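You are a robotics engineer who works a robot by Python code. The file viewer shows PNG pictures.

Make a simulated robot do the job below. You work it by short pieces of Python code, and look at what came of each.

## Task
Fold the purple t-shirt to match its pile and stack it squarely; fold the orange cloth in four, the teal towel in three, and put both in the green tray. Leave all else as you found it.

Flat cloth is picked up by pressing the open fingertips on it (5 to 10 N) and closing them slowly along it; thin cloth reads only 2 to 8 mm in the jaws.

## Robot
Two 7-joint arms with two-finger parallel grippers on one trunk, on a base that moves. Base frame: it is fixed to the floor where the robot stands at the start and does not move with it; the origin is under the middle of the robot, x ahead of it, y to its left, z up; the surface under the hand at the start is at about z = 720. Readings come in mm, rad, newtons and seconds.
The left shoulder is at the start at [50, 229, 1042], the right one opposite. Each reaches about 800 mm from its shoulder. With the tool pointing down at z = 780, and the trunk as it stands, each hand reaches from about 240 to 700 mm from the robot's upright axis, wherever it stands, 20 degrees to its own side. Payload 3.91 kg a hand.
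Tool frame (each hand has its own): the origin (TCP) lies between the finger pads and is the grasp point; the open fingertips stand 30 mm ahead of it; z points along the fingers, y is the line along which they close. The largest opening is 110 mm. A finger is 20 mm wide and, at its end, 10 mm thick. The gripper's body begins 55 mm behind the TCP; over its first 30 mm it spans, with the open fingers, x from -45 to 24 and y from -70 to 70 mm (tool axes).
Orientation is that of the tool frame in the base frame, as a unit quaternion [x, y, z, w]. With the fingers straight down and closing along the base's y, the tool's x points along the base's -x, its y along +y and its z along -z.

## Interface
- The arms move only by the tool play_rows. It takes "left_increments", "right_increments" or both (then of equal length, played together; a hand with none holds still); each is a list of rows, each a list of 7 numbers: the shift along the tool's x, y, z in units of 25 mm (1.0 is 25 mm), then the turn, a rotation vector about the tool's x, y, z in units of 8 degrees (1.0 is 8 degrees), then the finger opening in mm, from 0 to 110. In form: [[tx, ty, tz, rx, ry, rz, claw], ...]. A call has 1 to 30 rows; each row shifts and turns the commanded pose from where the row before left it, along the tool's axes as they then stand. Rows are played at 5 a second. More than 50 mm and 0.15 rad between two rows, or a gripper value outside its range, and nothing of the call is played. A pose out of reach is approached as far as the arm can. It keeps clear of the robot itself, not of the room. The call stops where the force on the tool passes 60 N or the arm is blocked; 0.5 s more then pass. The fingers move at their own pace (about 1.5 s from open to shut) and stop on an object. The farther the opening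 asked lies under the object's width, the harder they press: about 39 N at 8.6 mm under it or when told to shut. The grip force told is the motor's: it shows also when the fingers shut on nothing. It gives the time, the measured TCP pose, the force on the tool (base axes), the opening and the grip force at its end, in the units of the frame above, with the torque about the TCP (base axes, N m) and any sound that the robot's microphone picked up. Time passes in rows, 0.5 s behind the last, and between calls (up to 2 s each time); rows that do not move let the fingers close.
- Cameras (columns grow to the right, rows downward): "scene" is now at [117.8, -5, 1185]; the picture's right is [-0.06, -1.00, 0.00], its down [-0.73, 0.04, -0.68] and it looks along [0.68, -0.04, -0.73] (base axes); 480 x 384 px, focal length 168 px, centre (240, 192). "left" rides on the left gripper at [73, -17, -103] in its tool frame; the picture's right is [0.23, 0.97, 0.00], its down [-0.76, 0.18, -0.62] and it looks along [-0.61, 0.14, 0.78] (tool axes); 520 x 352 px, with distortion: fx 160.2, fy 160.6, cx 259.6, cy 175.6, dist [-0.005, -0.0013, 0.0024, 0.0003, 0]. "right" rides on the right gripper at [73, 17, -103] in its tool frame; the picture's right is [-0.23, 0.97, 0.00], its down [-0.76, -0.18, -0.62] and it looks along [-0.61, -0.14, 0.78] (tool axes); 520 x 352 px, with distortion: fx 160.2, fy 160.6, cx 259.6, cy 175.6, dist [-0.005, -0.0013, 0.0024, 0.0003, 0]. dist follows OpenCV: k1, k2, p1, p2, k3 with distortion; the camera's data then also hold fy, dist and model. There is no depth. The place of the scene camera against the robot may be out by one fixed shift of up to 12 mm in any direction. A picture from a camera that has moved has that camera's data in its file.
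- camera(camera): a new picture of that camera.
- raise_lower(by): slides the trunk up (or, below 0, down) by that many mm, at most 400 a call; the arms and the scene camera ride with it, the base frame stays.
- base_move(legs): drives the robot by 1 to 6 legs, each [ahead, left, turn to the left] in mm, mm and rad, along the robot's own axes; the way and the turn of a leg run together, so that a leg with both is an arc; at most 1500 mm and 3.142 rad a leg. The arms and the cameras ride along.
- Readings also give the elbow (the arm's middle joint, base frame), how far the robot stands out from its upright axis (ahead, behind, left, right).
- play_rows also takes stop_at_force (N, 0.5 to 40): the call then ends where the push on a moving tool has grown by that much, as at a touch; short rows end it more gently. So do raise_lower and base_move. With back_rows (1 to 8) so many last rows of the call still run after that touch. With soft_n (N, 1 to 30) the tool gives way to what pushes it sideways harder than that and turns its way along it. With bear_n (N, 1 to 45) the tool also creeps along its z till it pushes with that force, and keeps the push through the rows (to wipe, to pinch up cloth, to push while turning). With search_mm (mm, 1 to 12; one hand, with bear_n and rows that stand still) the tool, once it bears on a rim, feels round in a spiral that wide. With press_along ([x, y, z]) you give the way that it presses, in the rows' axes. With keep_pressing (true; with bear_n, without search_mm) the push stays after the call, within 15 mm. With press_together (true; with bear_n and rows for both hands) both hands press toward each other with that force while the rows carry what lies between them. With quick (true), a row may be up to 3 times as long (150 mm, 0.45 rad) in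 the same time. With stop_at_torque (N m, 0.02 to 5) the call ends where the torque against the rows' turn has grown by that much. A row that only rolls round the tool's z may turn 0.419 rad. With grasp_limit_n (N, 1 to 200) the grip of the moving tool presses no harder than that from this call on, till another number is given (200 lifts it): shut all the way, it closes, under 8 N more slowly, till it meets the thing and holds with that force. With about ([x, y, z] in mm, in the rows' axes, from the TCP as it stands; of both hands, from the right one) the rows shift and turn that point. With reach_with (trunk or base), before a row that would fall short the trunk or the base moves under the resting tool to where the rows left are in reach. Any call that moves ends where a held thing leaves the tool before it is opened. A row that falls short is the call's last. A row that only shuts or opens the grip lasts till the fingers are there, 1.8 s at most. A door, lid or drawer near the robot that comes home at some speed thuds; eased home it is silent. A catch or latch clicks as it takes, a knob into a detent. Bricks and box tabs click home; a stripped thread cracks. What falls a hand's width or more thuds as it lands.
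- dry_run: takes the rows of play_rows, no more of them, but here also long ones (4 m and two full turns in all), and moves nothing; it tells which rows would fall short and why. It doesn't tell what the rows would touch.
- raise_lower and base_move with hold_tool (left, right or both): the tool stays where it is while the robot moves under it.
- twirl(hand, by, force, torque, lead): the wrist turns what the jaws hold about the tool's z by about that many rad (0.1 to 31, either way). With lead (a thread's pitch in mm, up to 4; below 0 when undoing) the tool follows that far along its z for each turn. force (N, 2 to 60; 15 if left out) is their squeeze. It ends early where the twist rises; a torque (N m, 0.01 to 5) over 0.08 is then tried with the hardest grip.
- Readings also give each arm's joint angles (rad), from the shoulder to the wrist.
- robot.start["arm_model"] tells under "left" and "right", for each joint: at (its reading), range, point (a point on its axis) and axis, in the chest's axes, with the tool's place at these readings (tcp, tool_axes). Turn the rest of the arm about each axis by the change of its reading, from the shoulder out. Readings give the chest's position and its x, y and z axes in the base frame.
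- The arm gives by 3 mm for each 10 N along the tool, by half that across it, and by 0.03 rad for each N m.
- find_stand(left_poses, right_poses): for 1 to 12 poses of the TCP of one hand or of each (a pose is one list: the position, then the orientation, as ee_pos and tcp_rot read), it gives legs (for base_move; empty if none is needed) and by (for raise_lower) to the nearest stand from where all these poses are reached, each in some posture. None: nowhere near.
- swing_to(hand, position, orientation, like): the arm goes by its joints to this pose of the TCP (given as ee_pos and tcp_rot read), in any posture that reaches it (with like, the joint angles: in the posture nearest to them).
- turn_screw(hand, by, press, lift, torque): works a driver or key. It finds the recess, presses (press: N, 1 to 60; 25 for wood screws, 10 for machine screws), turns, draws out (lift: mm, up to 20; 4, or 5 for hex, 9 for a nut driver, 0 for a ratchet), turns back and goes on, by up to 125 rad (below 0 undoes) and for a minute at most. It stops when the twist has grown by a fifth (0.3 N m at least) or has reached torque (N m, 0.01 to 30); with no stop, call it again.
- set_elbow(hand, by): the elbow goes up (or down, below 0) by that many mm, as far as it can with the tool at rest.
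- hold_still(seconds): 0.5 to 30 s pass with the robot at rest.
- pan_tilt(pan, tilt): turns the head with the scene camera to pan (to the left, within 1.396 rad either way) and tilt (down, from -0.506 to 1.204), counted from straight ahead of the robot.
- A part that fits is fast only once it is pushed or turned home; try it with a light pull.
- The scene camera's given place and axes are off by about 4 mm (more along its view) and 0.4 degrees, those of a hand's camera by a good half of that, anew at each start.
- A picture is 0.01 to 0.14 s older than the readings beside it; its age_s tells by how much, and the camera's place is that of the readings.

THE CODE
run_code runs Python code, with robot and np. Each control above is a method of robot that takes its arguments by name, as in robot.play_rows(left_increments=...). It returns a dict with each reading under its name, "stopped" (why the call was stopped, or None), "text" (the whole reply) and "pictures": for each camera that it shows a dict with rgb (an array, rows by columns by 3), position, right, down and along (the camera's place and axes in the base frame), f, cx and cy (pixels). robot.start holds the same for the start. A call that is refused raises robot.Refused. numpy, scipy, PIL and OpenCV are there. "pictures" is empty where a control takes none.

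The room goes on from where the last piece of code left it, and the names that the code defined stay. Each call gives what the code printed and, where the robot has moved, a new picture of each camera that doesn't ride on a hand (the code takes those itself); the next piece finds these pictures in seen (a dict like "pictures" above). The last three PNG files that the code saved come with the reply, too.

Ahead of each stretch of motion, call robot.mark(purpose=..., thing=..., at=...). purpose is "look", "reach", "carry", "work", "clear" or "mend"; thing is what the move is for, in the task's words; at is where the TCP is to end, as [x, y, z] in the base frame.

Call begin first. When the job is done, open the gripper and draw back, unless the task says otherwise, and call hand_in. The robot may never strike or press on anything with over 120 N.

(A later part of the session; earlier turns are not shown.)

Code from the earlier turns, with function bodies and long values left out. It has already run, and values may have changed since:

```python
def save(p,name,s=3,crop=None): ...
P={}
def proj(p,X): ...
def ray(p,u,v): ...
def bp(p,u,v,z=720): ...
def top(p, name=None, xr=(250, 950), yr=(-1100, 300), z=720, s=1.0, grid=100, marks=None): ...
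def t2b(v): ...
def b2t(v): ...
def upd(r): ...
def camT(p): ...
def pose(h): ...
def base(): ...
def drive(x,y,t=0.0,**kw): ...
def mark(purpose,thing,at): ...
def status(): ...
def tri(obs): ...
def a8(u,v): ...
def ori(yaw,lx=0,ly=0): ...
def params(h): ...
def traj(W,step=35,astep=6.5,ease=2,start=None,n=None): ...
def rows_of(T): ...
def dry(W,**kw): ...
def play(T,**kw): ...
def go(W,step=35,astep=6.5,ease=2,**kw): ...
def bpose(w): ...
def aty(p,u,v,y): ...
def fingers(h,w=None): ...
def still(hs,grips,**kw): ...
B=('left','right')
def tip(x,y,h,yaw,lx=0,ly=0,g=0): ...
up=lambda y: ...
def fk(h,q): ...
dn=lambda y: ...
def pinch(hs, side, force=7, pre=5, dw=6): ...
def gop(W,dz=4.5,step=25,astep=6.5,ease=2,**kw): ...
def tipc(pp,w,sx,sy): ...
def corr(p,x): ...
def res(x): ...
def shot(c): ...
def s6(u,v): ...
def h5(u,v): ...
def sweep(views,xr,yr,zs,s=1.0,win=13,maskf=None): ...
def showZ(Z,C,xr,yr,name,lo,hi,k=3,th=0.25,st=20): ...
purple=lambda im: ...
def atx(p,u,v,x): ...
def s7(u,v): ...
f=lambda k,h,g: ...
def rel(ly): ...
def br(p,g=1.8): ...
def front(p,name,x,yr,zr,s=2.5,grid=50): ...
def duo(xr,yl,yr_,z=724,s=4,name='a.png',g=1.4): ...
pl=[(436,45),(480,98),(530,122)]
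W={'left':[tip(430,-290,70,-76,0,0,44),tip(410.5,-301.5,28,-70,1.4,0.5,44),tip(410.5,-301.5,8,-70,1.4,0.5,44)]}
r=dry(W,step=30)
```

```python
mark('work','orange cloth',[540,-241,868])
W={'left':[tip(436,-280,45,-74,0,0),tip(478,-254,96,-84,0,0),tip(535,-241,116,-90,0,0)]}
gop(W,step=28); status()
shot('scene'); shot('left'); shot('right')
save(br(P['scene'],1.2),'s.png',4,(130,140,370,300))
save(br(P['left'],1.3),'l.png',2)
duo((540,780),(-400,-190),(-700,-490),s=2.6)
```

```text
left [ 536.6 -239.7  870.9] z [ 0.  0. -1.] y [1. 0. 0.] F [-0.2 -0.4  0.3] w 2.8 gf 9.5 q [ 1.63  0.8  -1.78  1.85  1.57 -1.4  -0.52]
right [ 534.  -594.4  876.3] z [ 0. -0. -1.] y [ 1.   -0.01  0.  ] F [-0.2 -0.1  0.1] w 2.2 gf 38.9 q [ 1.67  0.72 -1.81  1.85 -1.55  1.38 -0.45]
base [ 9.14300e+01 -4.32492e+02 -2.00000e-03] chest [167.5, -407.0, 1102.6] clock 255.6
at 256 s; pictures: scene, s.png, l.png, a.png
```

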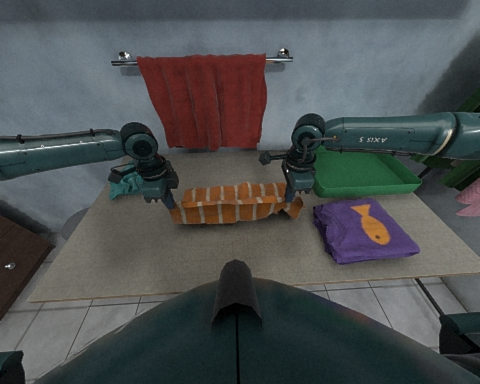

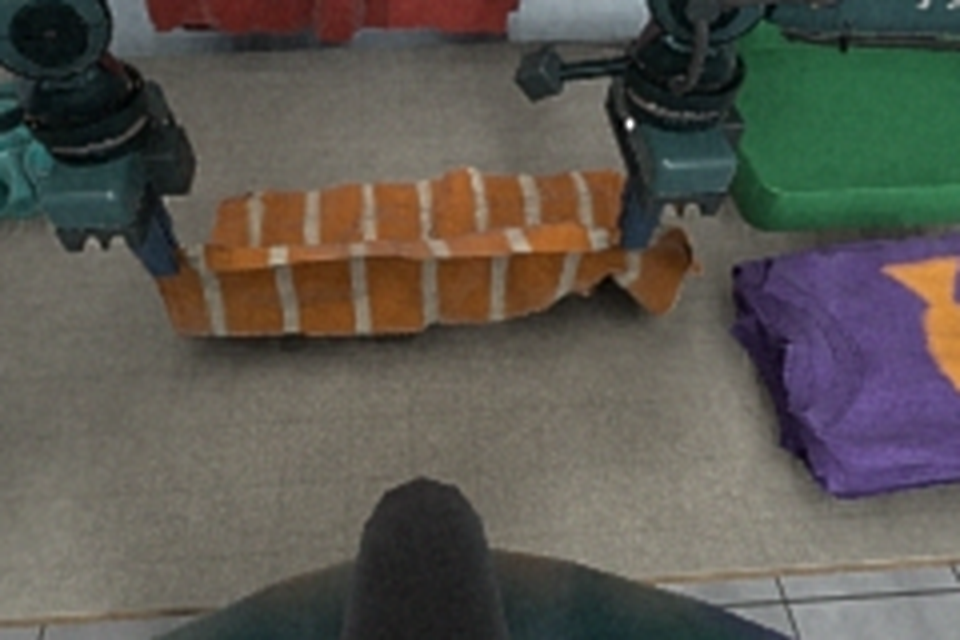

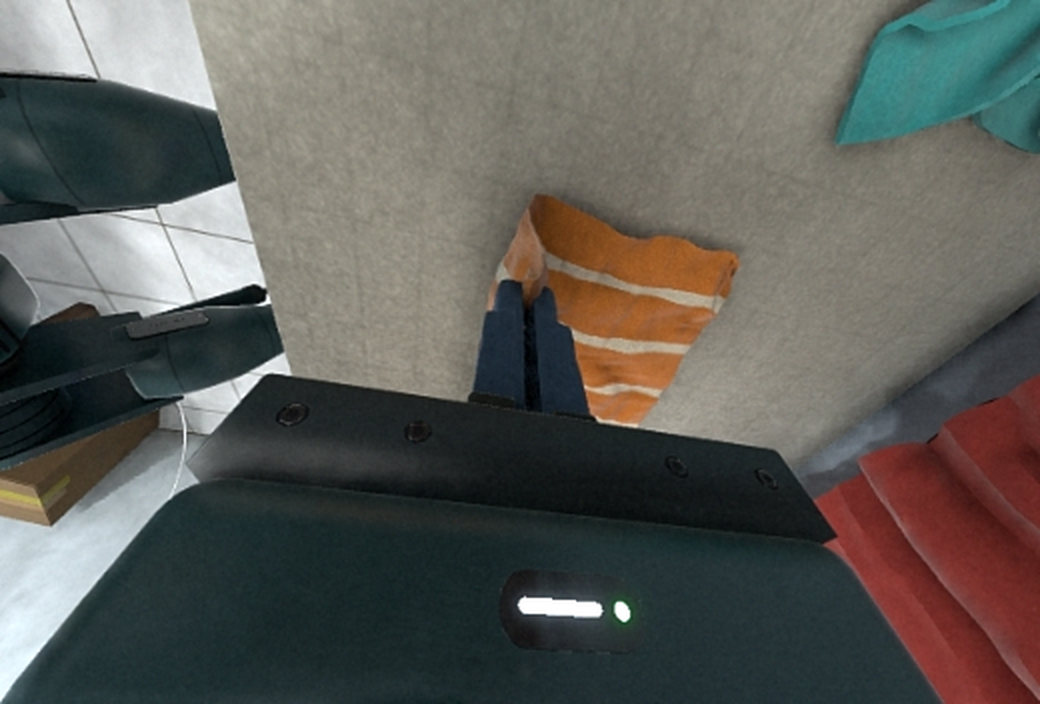

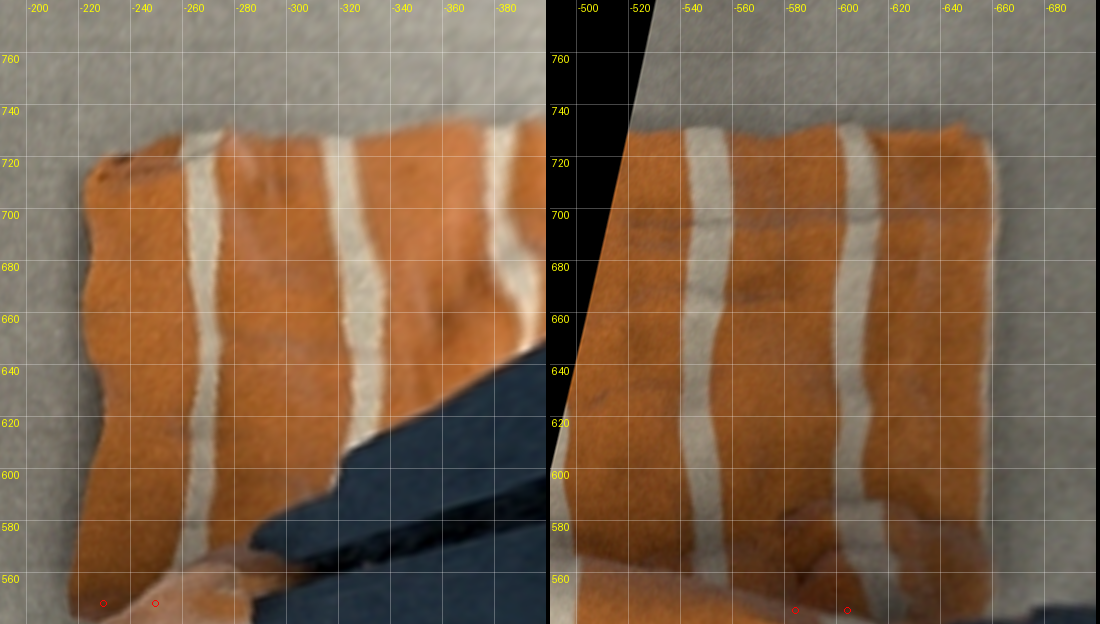

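```python
mark('work','orange cloth',[688,-241,765])
pl=[(562,146,0),(612,122,-2),(658,68,-5),(683,28,-5),(687,13,-5)]
pr=[(566,160,0),(620,134,-2),(670,75,-3),(698,30,-3),(702,13,-3)]
W={'left':[tip(x,-241,h,-90,l,0) for x,h,l in pl],'right':[tip(x,y,h,-90,l,0) for (x,h,l),y in zip(pr,(-595,-594,-592,-590,-590))]}
r=dry(W,step=22)
if 'every row' in r['text']:
    go(W,step=22); status()
shot('scene'); shot('left'); shot('right')
top(br(P['scene'],1.2),'t.png',xr=(500,800),yr=(-720,-180),z=726,s=2,grid=50)
save(br(P['left'],1.3),'l.png',2); save(br(P['right'],1.3),'r.png',2)
```

```text
rows 14 | every row is in reach
left [ 689.1 -240.8  764.7] z [-0.08  0.   -1.  ] y [ 1.   -0.   -0.08] F [-0.2  0.1  0.3] w 2.8 gf 9.4 q [ 1.38  0.29 -1.74  0.74  1.65 -1.36 -1.13]
right [ 703.4 -589.7  764.5] z [-0.05 -0.   -1.  ] y [ 1.    0.   -0.05] F [ 0.1 -0.1  1.7] w 2.2 gf 38.8 q [ 1.38  0.16 -1.77  0.59 -1.47  1.34 -1.15]
base [ 9.14300e+01 -4.32492e+02 -2.00000e-03] chest [167.4, -407.1, 1100.8] clock 258.8
at 259 s; pictures: scene, t.png, l.png, r.png
```

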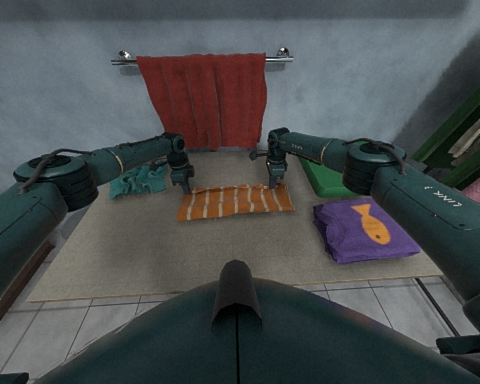

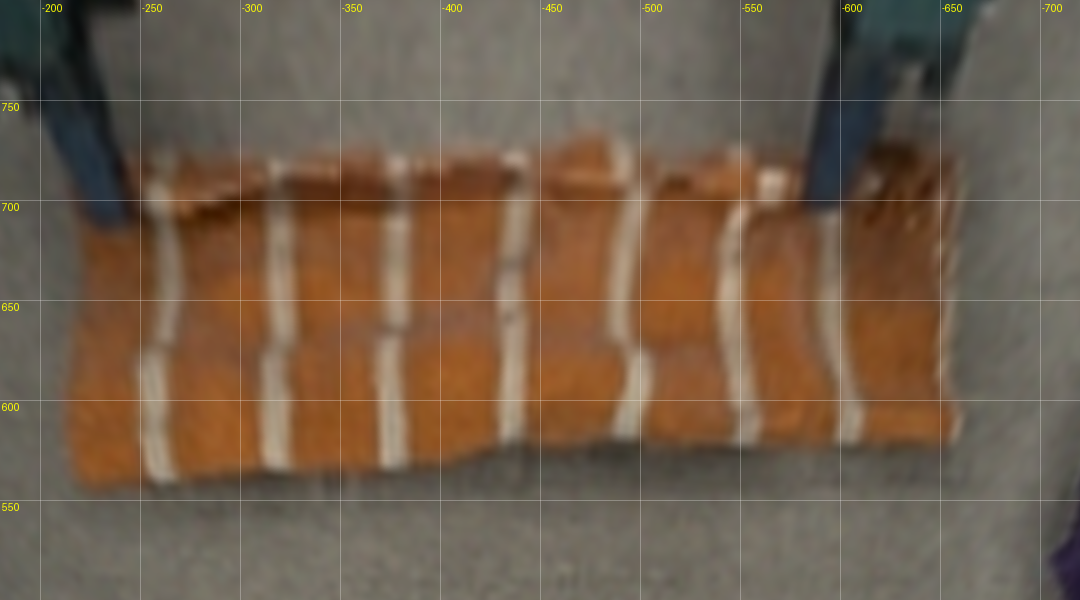

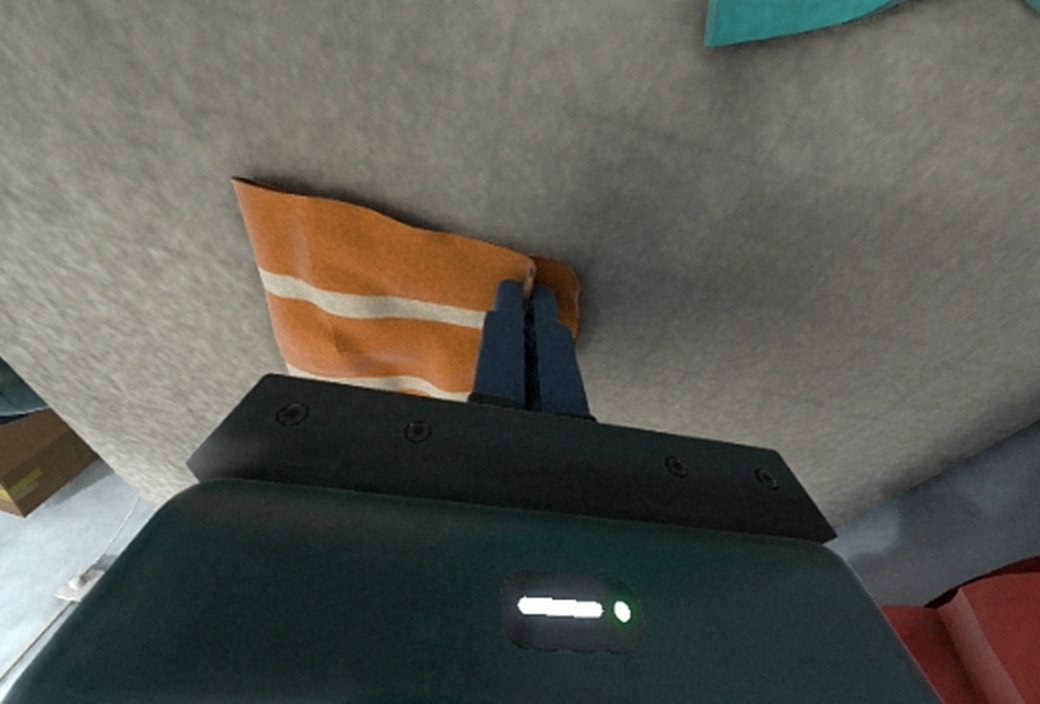

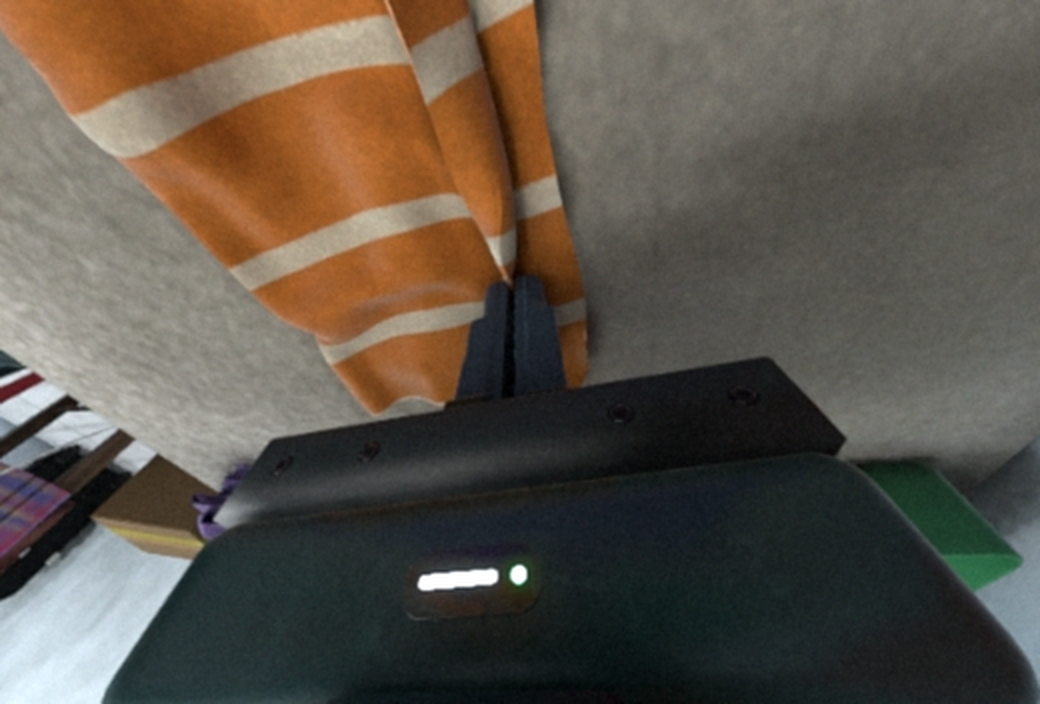

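```python
mark('clear','orange cloth',[735,-241,830])
W1={'left':[tip(696,-241,9,-90,-2,0,24)],'right':[tip(711,-590,10,-90,0,0,24)]}
W2={'left':[tip(722,-241,6,-90,5,0,24),tip(746,-241,5,-90,10,0,24),tip(748,-241,25,-90,10,0,24),tip(715,-235,70,-90,5,0,24)],
    'right':[tip(730,-590,7,-90,6,0,24),tip(750,-590,6,-90,11,0,24),tip(752,-590,28,-90,11,0,20),tip(705,-610,80,-90,5,0,8)]}
r=dry({h:W1[h]+W2[h] for h in B})
if 'every row' in r['text']:
    go(W1,step=4,ease=1); go(W2,step=16,ease=1); status()
shot('scene'); shot('left'); shot('right')
top(br(P['scene'],1.2),'t.png',xr=(500,800),yr=(-720,-180),z=726,s=2,grid=50)
save(br(P['left'],1.3),'l.png',2); save(br(P['right'],1.3),'r.png',2)
```

```text
rows 7 | every row is in reach
left [ 712.  -234.7  821.5] z [ 0.09 -0.   -1.  ] y [1.   0.01 0.09] F [-0.1  0.   0.3] w 24.2 gf 0.0 q [ 1.5   0.4  -1.77  0.95  1.6  -1.26 -1.01]
right [ 702.  -610.5  831.9] z [ 0.09  0.   -1.  ] y [1.   0.   0.09] F [-0.1 -0.4  0. ] w 7.4 gf 0.1 q [ 1.52  0.4  -1.78  1.02 -1.54  1.28 -0.95]
base [ 9.14300e+01 -4.32492e+02 -2.00000e-03] chest [167.6, -407.2, 1102.6] clock 262.6
at 263 s; pictures: scene, t.png, l.png, r.png
```

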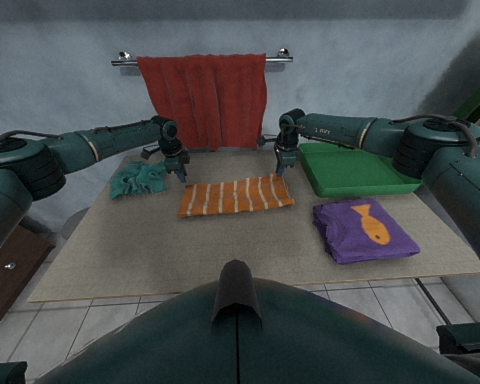

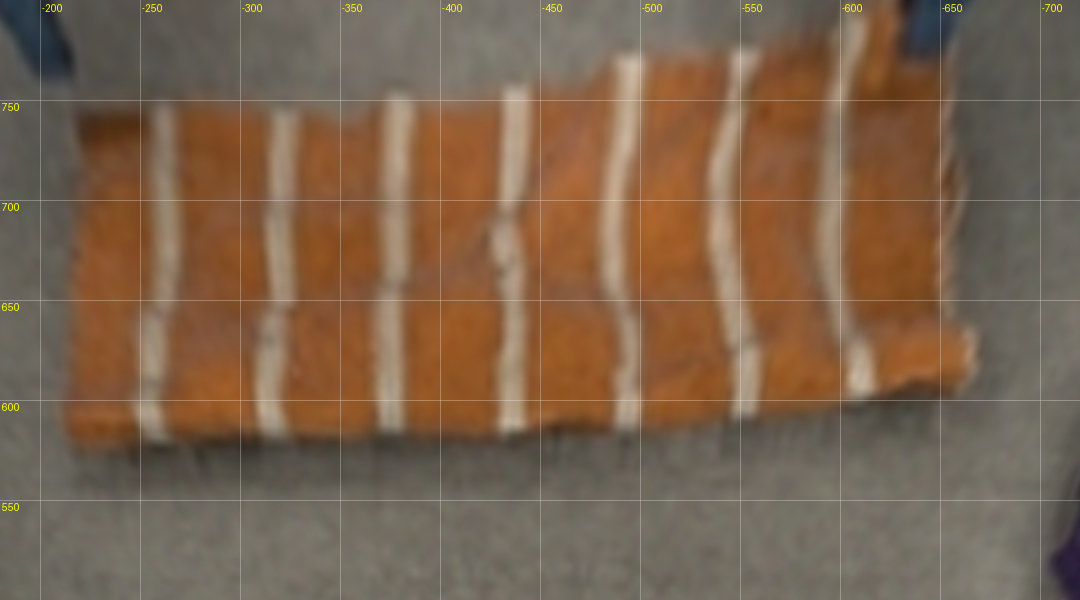

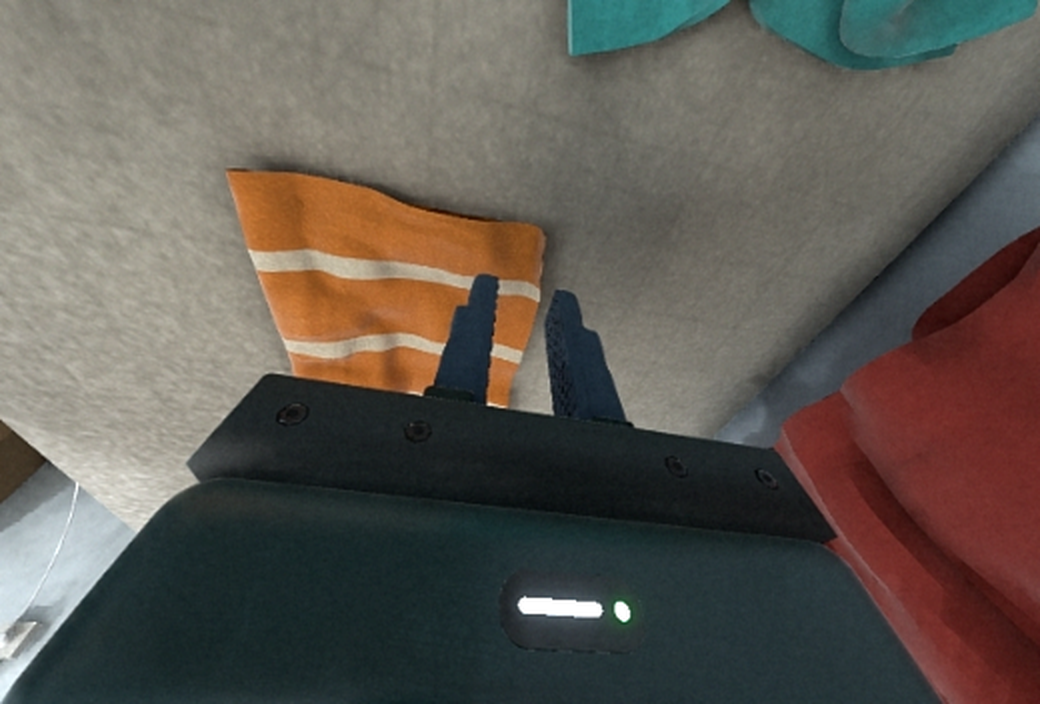

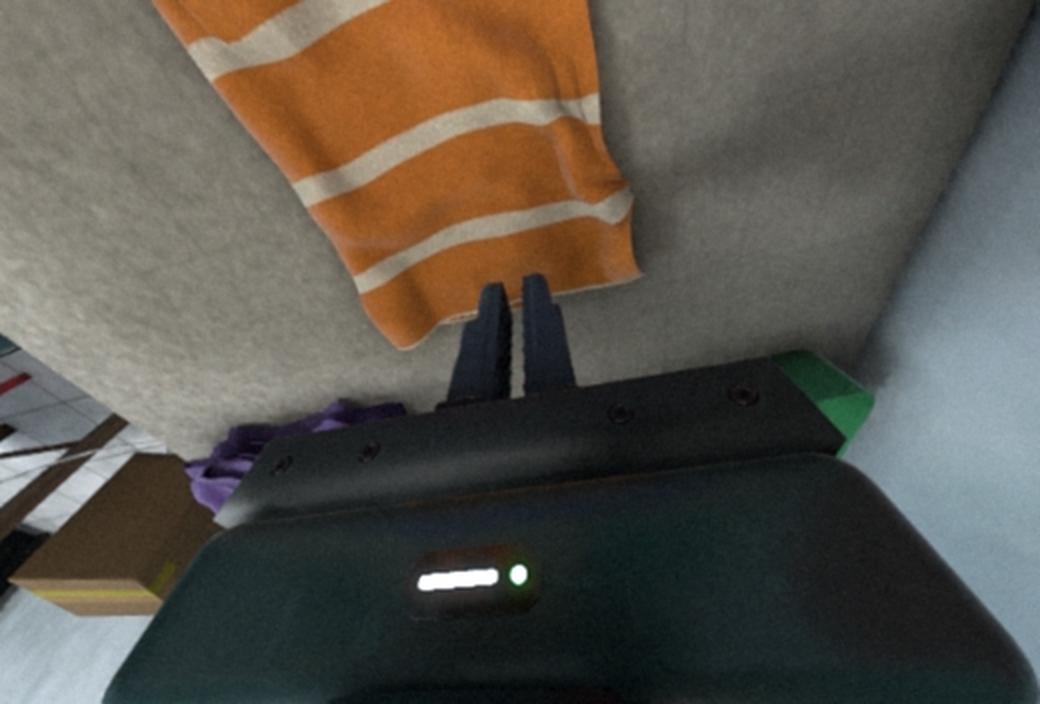

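```python
duo((550,800),(-400,-190),(-700,-490),s=2.6,z=726)
save(br(P['right'],1.4),'r.png',6,(170,80,340,190)); save(br(P['left'],1.4),'l.png',6,(105,70,285,170))
```

```text
at 263 s; pictures: a.png, r.png, l.png
```

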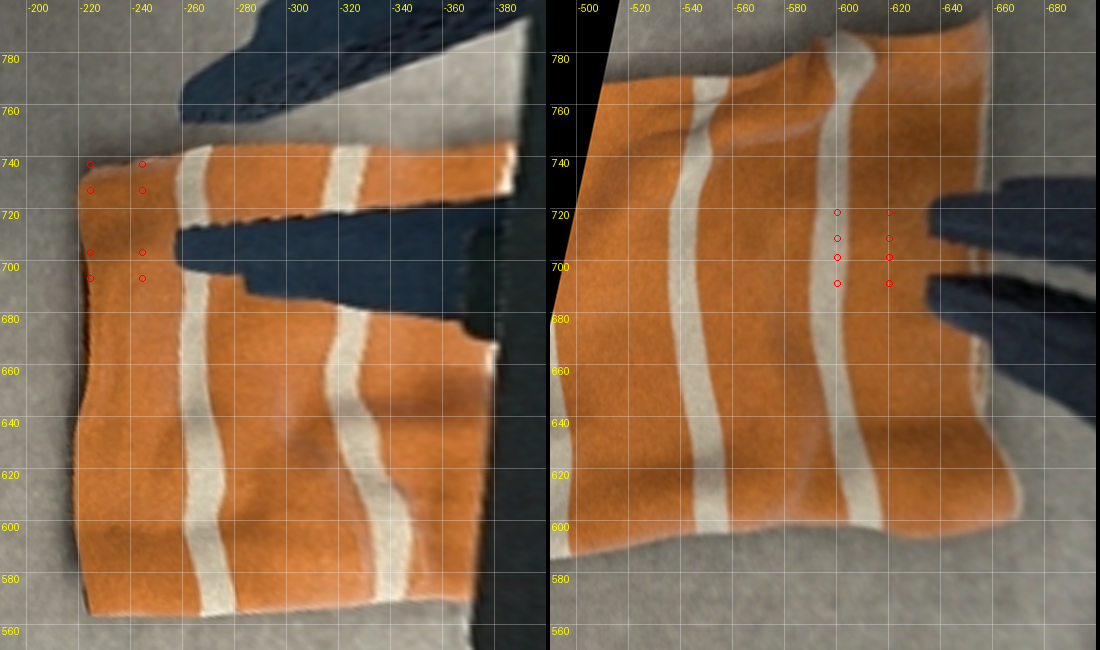

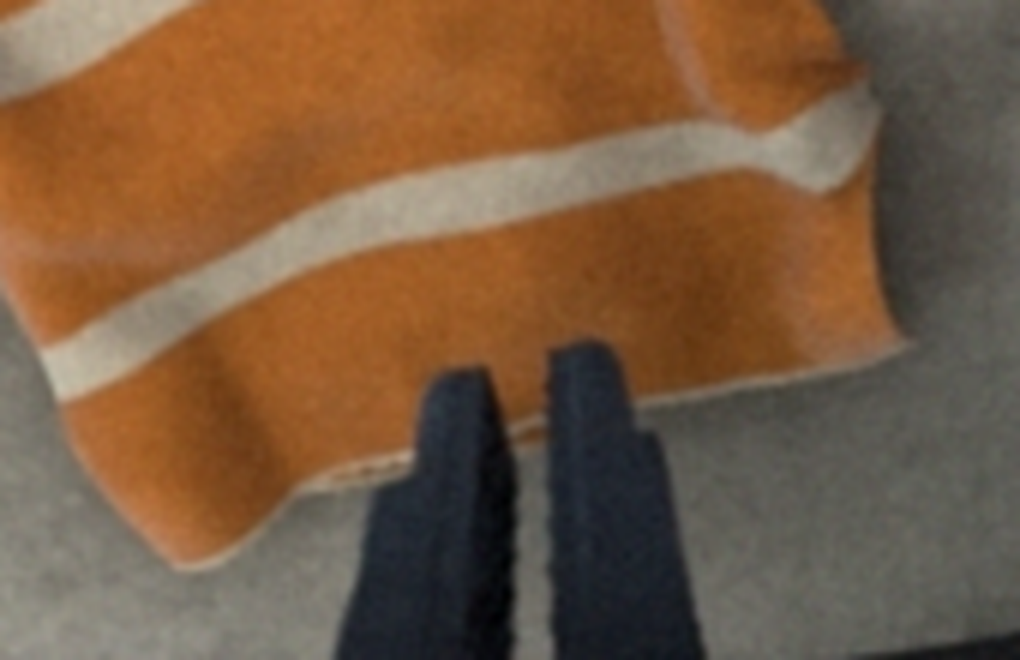

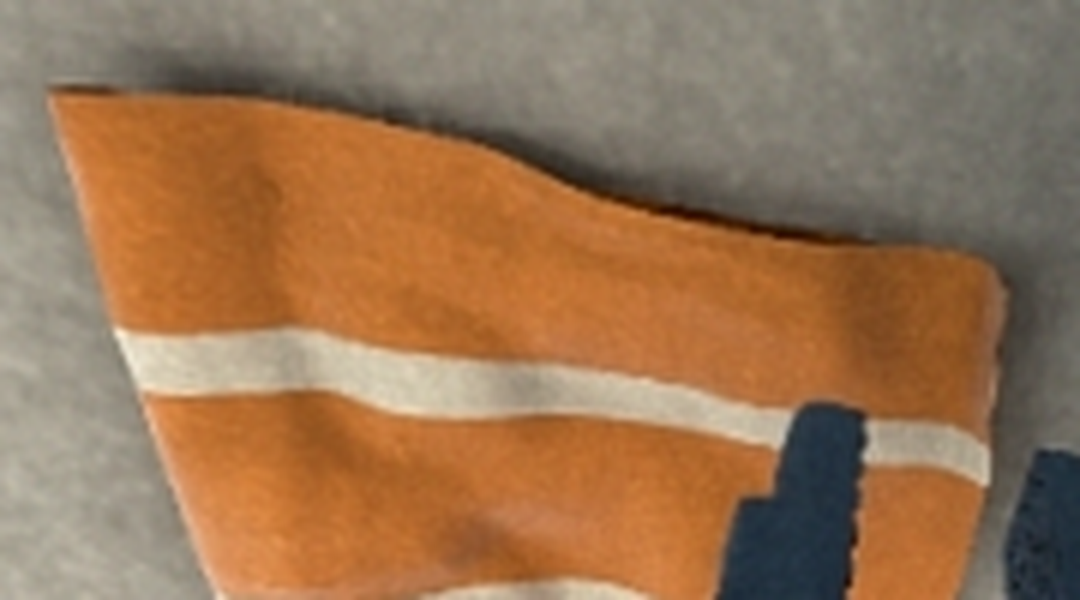

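```python
save(br(P['scene'],1.3),'s.png',16,(240,165,305,220))
```

```text
at 263 s; pictures: s.png
```

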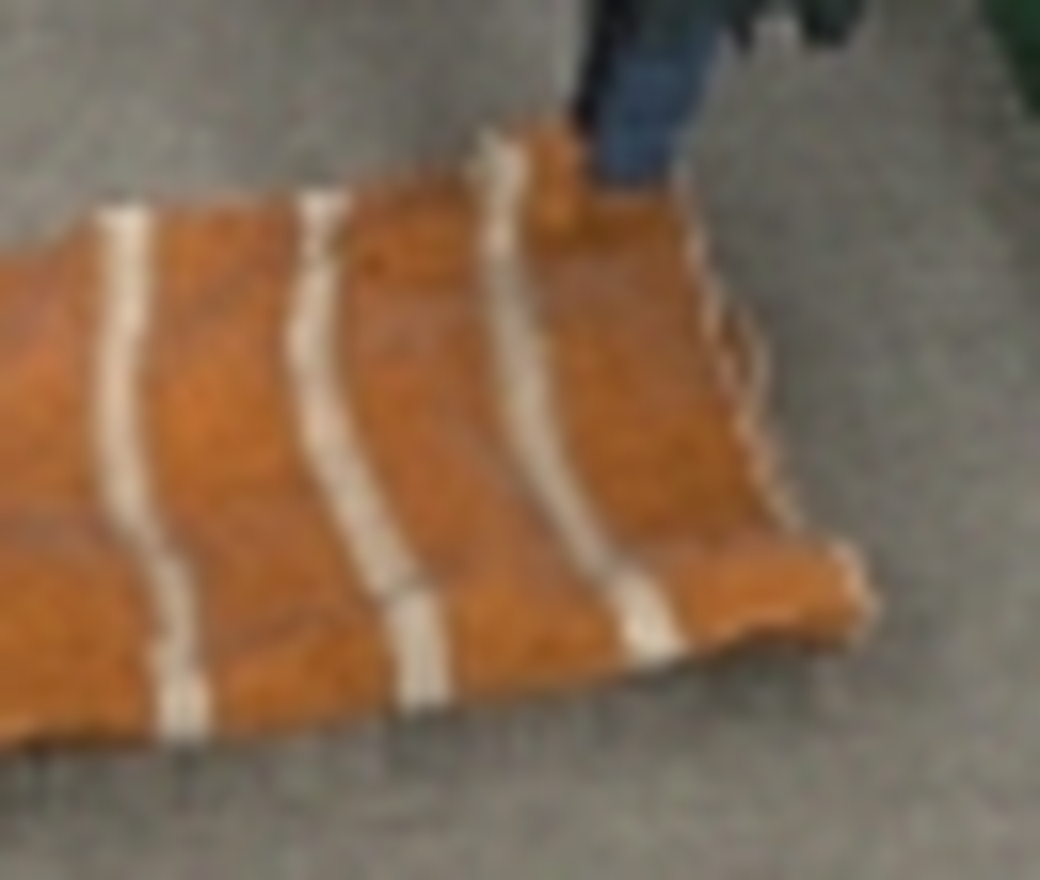

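```python
L,R_,Sn=P['left'],P['right'],P['scene']
sc16=lambda u,v:(Sn,240+u/16,165+v/16)
print('s7 far',tri([sc16(500,135),(R_,170+868/6,80+105/6)]))
print('s6 far',tri([sc16(325,190),(R_,599/2,108/2)]))
print('s7 fold',tri([sc16(655,655),(R_,170+55/6,80+372/6)]))
print('s6 fold',tri([sc16(428,705),(R_,303/2,194/2)]))
print('edge fold',tri([sc16(870,600),(R_,170+190/6,80+570/6)]))
print('edge kink',tri([sc16(795,525),(R_,170+300/6,80+490/6)]))
print('bottom peek',bp(*sc16(735,295),724),bp(*sc16(765,360),724))
for z in (730,745,755): print('corner',z,bp(R_,170+910/6,80+345/6,z), proj(Sn,bp(R_,170+910/6,80+345/6,z)))
```

```text
s7 far (array([ 781. , -599.8,  738.5]), [[-0.7, 0.2], [0.1, 3.2]])
s6 far (array([ 767.9, -551.5,  733.2]), [[-0.0, -0.0], [-0.0, 0.2]])
s7 fold (array([ 601. , -609.3,  729.3]), [[0.1, -0.0], [-0.1, -0.2]])
s6 fold (array([ 595.3, -553.1,  721.4]), [[-0.1, 0.0], [0.2, 0.5]])
edge fold (array([ 609.1, -663.1,  736.5]), [[0.2, -0.1], [-0.2, -0.6]])
edge kink (array([ 640.8, -654.2,  727.9]), [[0.1, -0.0], [-0.1, -0.2]])
bottom peek [ 727.60533441 -660.59276345  724.        ] [ 702.3681354  -662.58344321  724.        ]
corner 730 [ 792.92164922 -654.93750941  730.        ] [281.5781588 172.766401 ]
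corner 745 [ 786.92532005 -646.47782747  745.        ] [280.60272028 171.20151066]
corner 755 [ 782.92776728 -640.8380395   755.        ] [279.93041234 170.12293095]
at 263 s; pictures: none, as the robot has not moved
```

```python
mark('mend','orange cloth',[628,-622,756])
W={'right':[tip(672,-620,35,-90,0,0,8),tip(668,-622,6,-90,0,0,8)]}
go(W,step=22,ease=1)
rows=[[0,0,0,0,0,0,8.]]*2+[[0,-6/25,0,0,0,0,8.]]*7
upd(robot.play_rows(right_increments=rows,bear_n=2.5)); status()
W={'right':[tip(626,-622,30,-90,0,0,8),tip(660,-600,85,-95,0,0,20)]}
gop(W,dz=2,step=28); status()
shot('scene'); shot('left'); shot('right')
top(br(P['scene'],1.2),'t.png',xr=(500,820),yr=(-720,-180),z=726,s=2,grid=50)
duo((550,800),(-400,-190),(-700,-490),s=2.6,z=726)
save(br(P['right'],1.3),'r.png',2)
```

```text
left [ 711.8 -234.9  821.6] z [ 0.09 -0.01 -1.  ] y [1.   0.   0.09] F [-0.3  0.1  0.3] w 24.2 gf 0.0 q [ 1.5   0.4  -1.77  0.95  1.6  -1.26 -1.01]
right [ 626.5 -622.1  753.5] z [ 0.  0. -1.] y [ 1. -0.  0.] F [ 1.3 -0.1  2.5] w 7.6 gf 0.7 q [ 1.44  0.53 -1.88  1.28 -1.58  1.17 -0.8 ]
base [ 9.14300e+01 -4.32492e+02 -2.00000e-03] chest [167.4, -407.3, 1102.6] clock 266.4
left [ 711.9 -235.   821.6] z [ 0.09 -0.01 -1.  ] y [1.   0.   0.09] F [-0.2 -0.1  0.4] w 24.2 gf 0.0 q [ 1.5   0.4  -1.77  0.95  1.6  -1.26 -1.01]
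right [ 660.  -599.3  838.2] z [-0. -0. -1.] y [ 1.   -0.08 -0.  ] F [ 0.1 -0.2  0.3] w 18.7 gf 0.1 q [ 1.56  0.45 -1.81  1.19 -1.49  1.34 -0.76]
base [ 9.14300e+01 -4.32492e+02 -2.00000e-03] chest [167.6, -407.3, 1102.6] clock 268.1
at 268 s; pictures: scene, t.png, a.png, r.png
```

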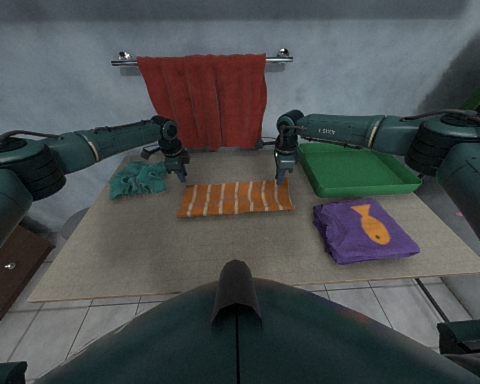

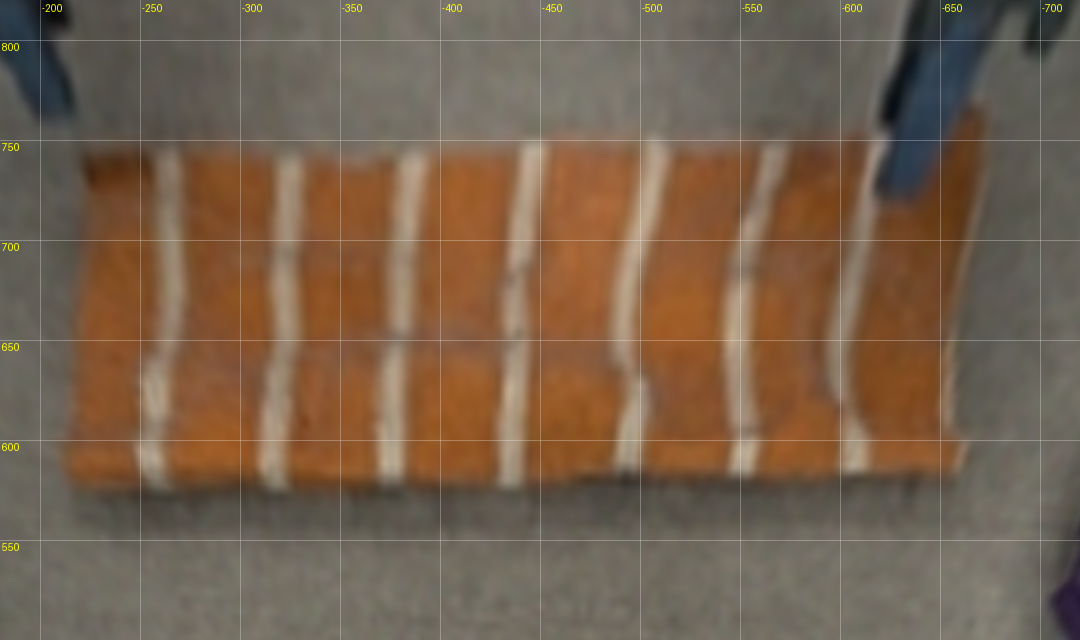

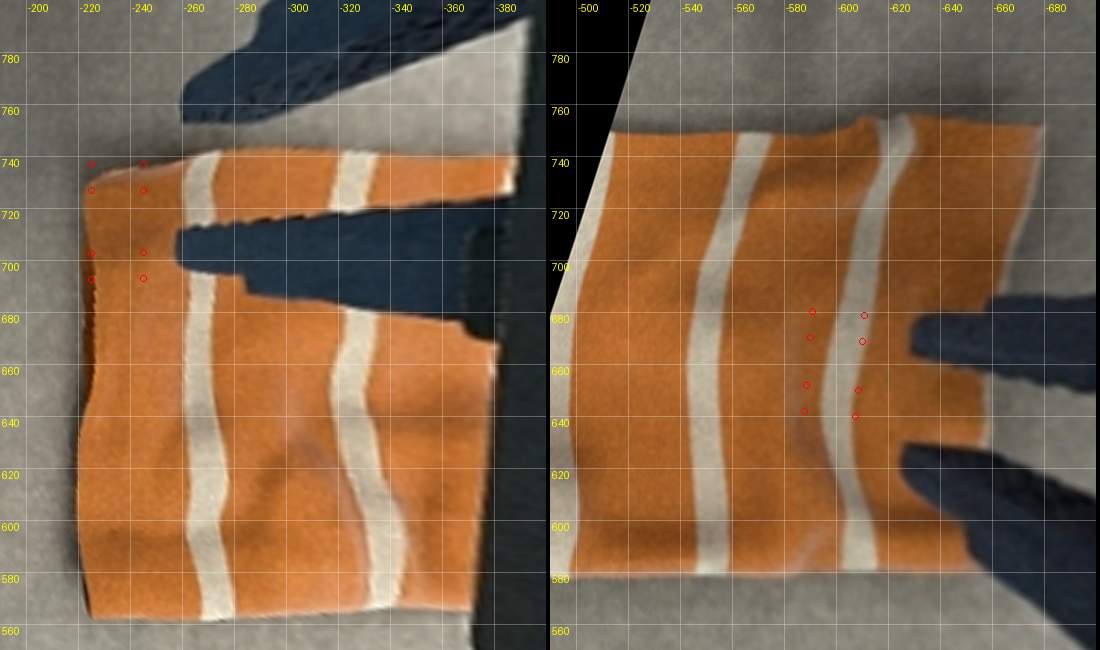

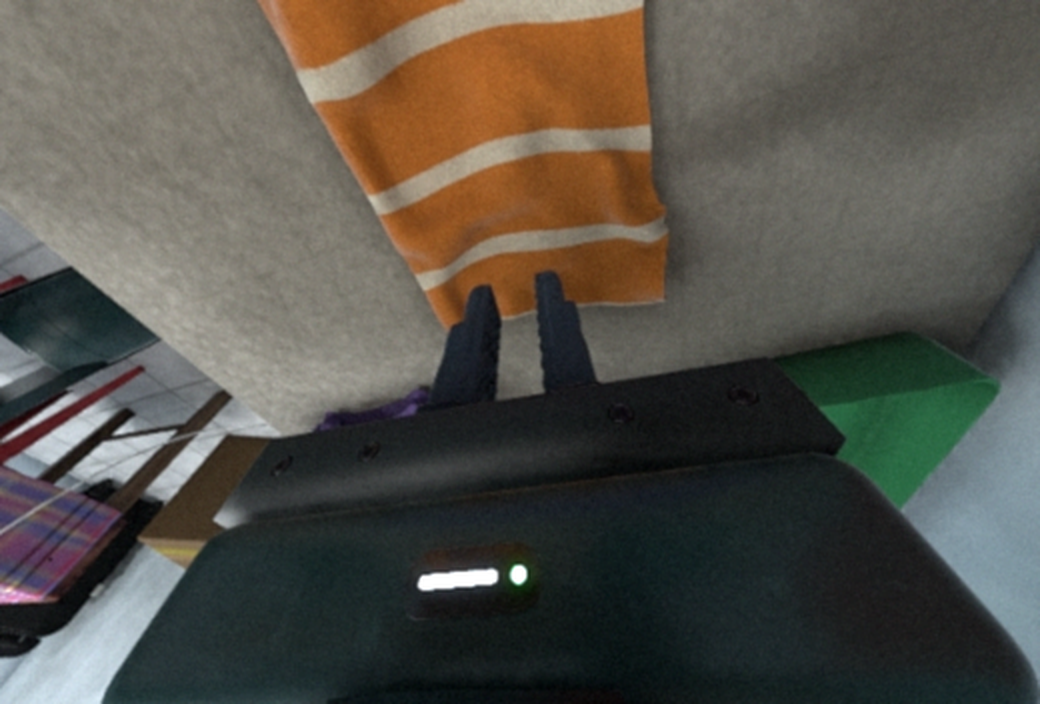

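```python
mark('reach','orange cloth',[587,-238,780])
b=base(); dx,dy=130-b[0],-250-b[1]
W={'left':[tip(610,-310,80,-45,0,0,36),tip(585-dx,-236-dy,55,0,0,0,44)],
   'right':[tip(675,-520,80,-135,0,0,36),tip(716-dx,-238-dy,55,-180,0,0,44)]}
r=dry(W,astep=8)
if 'every row' in r['text']:
    go(W,astep=8); status()
    drive(131,-246,0.0); status()
shot('scene'); shot('left'); shot('right')
duo({'left':(540,680),'right':(640,780)},(-320,-180),(-320,-180),s=3.6,z=726)
save(br(P['left'],1.3),'l.png',2); save(br(P['right'],1.3),'r.png',2)
```

```text
rows 14 | every row is in reach
left [ 546.3 -419.1  806.8] z [ 0.    0.01 -1.  ] y [-0.    1.    0.01] F [-0.1  0.1  0.4] w 43.3 gf 0.0 q [ 1.49  0.24 -1.81  1.51  1.51 -1.32  1.29]
right [ 677.1 -420.9  806.7] z [-0.  0. -1.] y [-0. -1. -0.] F [-0.1 -0.3  0.2] w 43.7 gf 0.1 q [ 1.45 -0.14 -1.81  0.57 -1.45  1.35  0.71]
base [ 9.14300e+01 -4.32492e+02 -2.00000e-03] chest [167.6, -407.3, 1102.2] clock 271.3
left [ 586.5 -228.3  806.8] z [ 0.    0.01 -1.  ] y [-0.    1.    0.01] F [-0.   0.3  0.3] w 43.3 gf 0.1 q [ 1.49  0.24 -1.81  1.51  1.51 -1.32  1.28]
right [ 717.6 -230.2  806.8] z [ 0.  0. -1.] y [ 0. -1.  0.] F [-0.1 -0.3 -0.2] w 43.7 gf 0.1 q [ 1.45 -0.14 -1.81  0.57 -1.45  1.35  0.71]
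base [ 1.30418e+02 -2.41087e+02  3.00000e-03] chest [173.0, -213.8, 1102.1] clock 273.4
at 273 s; pictures: scene, a.png, l.png, r.png
```

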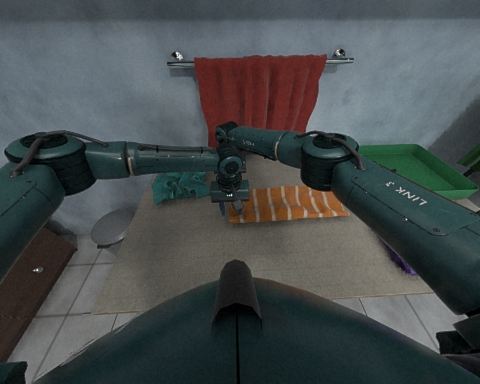

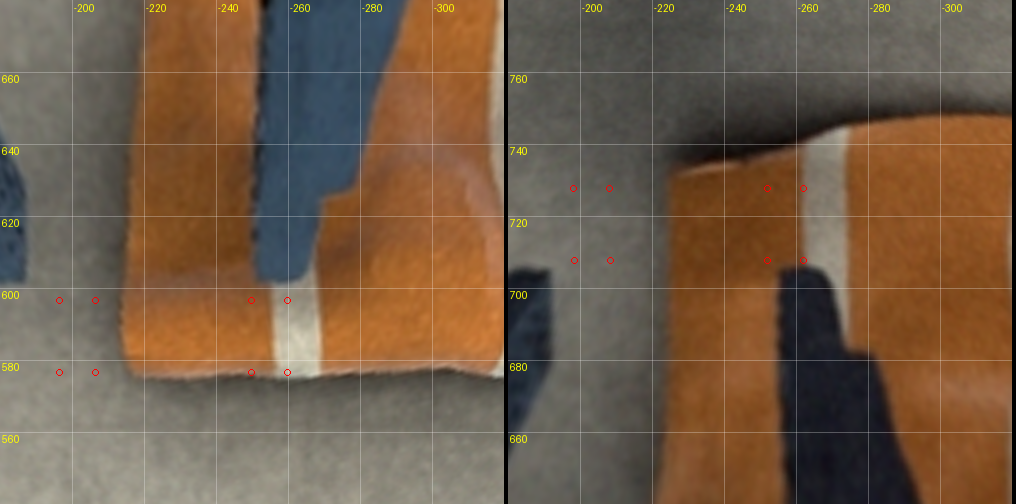

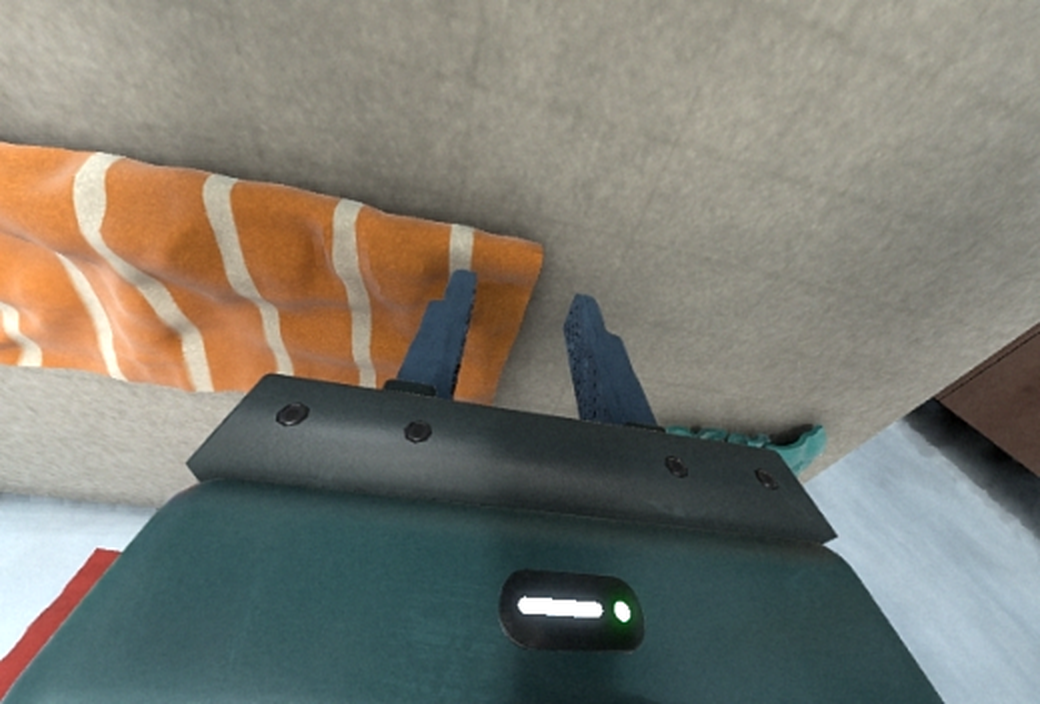

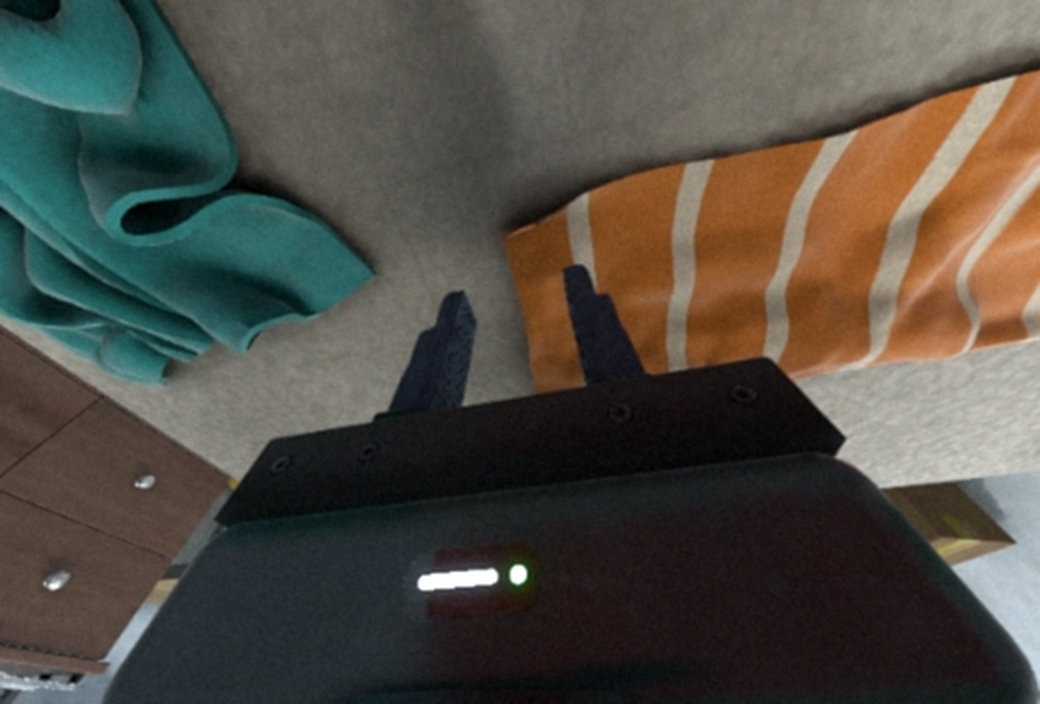

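```python
W={'left':[tip(587,-231,26,0,0,-1.5,44),tip(587,-231,9,0,0,-1.5,44)],'right':[tip(714,-238,26,-180,0,-1.5,44),tip(714,-238,9,-180,0,-1.5,44)]}
r=dry(W,step=20)
if 'every row' in r['text']:
    go(W,step=20,ease=1)
    mark('work','orange cloth',[600,-620,770])
    pinch(B,{'left':-1,'right':+1},force=7,pre=5,dw=5); status()
shot('left'); shot('right')
save(br(P['left'],1.3),'l.png',4,(170,70,340,210)); save(br(P['right'],1.4),'r.png',4,(170,70,340,210))
```

```text
rows 5 | every row is in reach
left [ 587.6 -250.   752.4] z [ 0.01 -0.03 -1.  ] y [ 0.    1.   -0.03] F [0.9 3.1 6.6] w 6.8 gf 22.7 q [ 1.38  0.17 -1.82  1.39  1.43 -1.23  1.26]
right [ 713.8 -254.8  756.6] z [ 0.   -0.02 -1.  ] y [ 0.   -1.    0.02] F [0.2 2.1 6.4] w 4.0 gf 11.8 q [ 1.36 -0.12 -1.84  0.56 -1.49  1.28  0.69]
base [ 129.595 -241.139    0.   ] chest [172.2, -215.0, 1102.2] clock 278.8
at 279 s; pictures: scene, l.png, r.png
```

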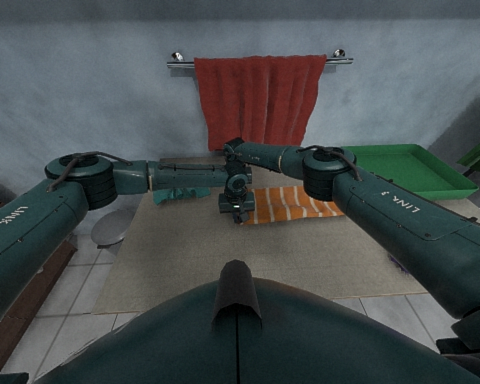

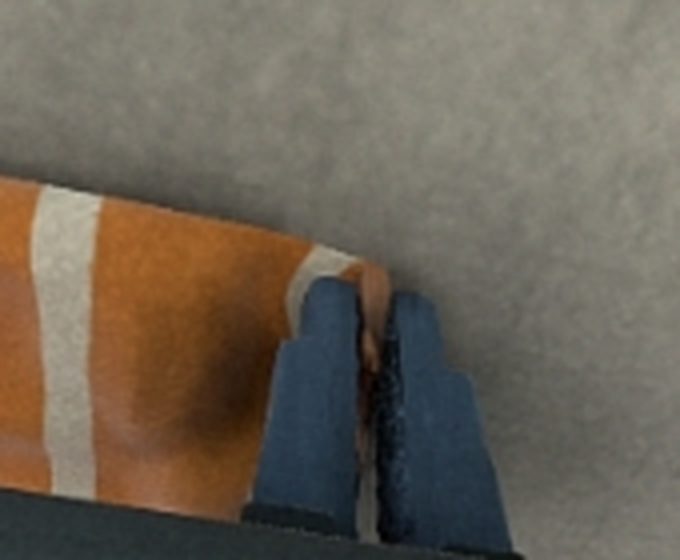

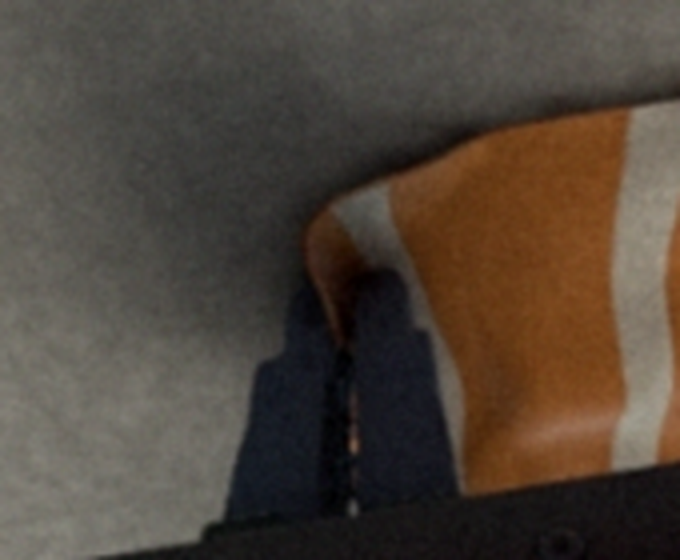

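```python
W={'left':[tip(588,-262,50,0,0,0),tip(592,-305,115,0,0,0)],'right':[tip(714,-268,50,-180,0,0),tip(718,-311,115,-180,0,0)]}
r=dry(W,step=25)
if 'every row' in r['text']:
    gop(W,step=25); status()
shot('scene'); shot('left'); shot('right')
save(br(P['left'],1.3),'l.png',2); save(br(P['right'],1.4),'r.png',2)
```

```text
rows 8 | every row is in reach
left [ 592.3 -306.7  869.1] z [-0.01  0.   -1.  ] y [0. 1. 0.] F [1.9 0.4 0.3] w 3.0 gf 7.9 q [ 1.55  0.02 -1.69  1.31  1.59 -1.46  1.29]
right [ 717.8 -313.3  868. ] z [-0.01 -0.01 -1.  ] y [ 0.   -1.    0.01] F [-2.3 -0.1  0.1] w 3.4 gf 9.3 q [ 1.58  0.16 -1.78  0.93 -1.44  1.42  0.76]
base [ 129.595 -241.139    0.   ] chest [173.0, -215.3, 1102.4] clock 280.7
at 281 s; pictures: scene, l.png, r.png
```

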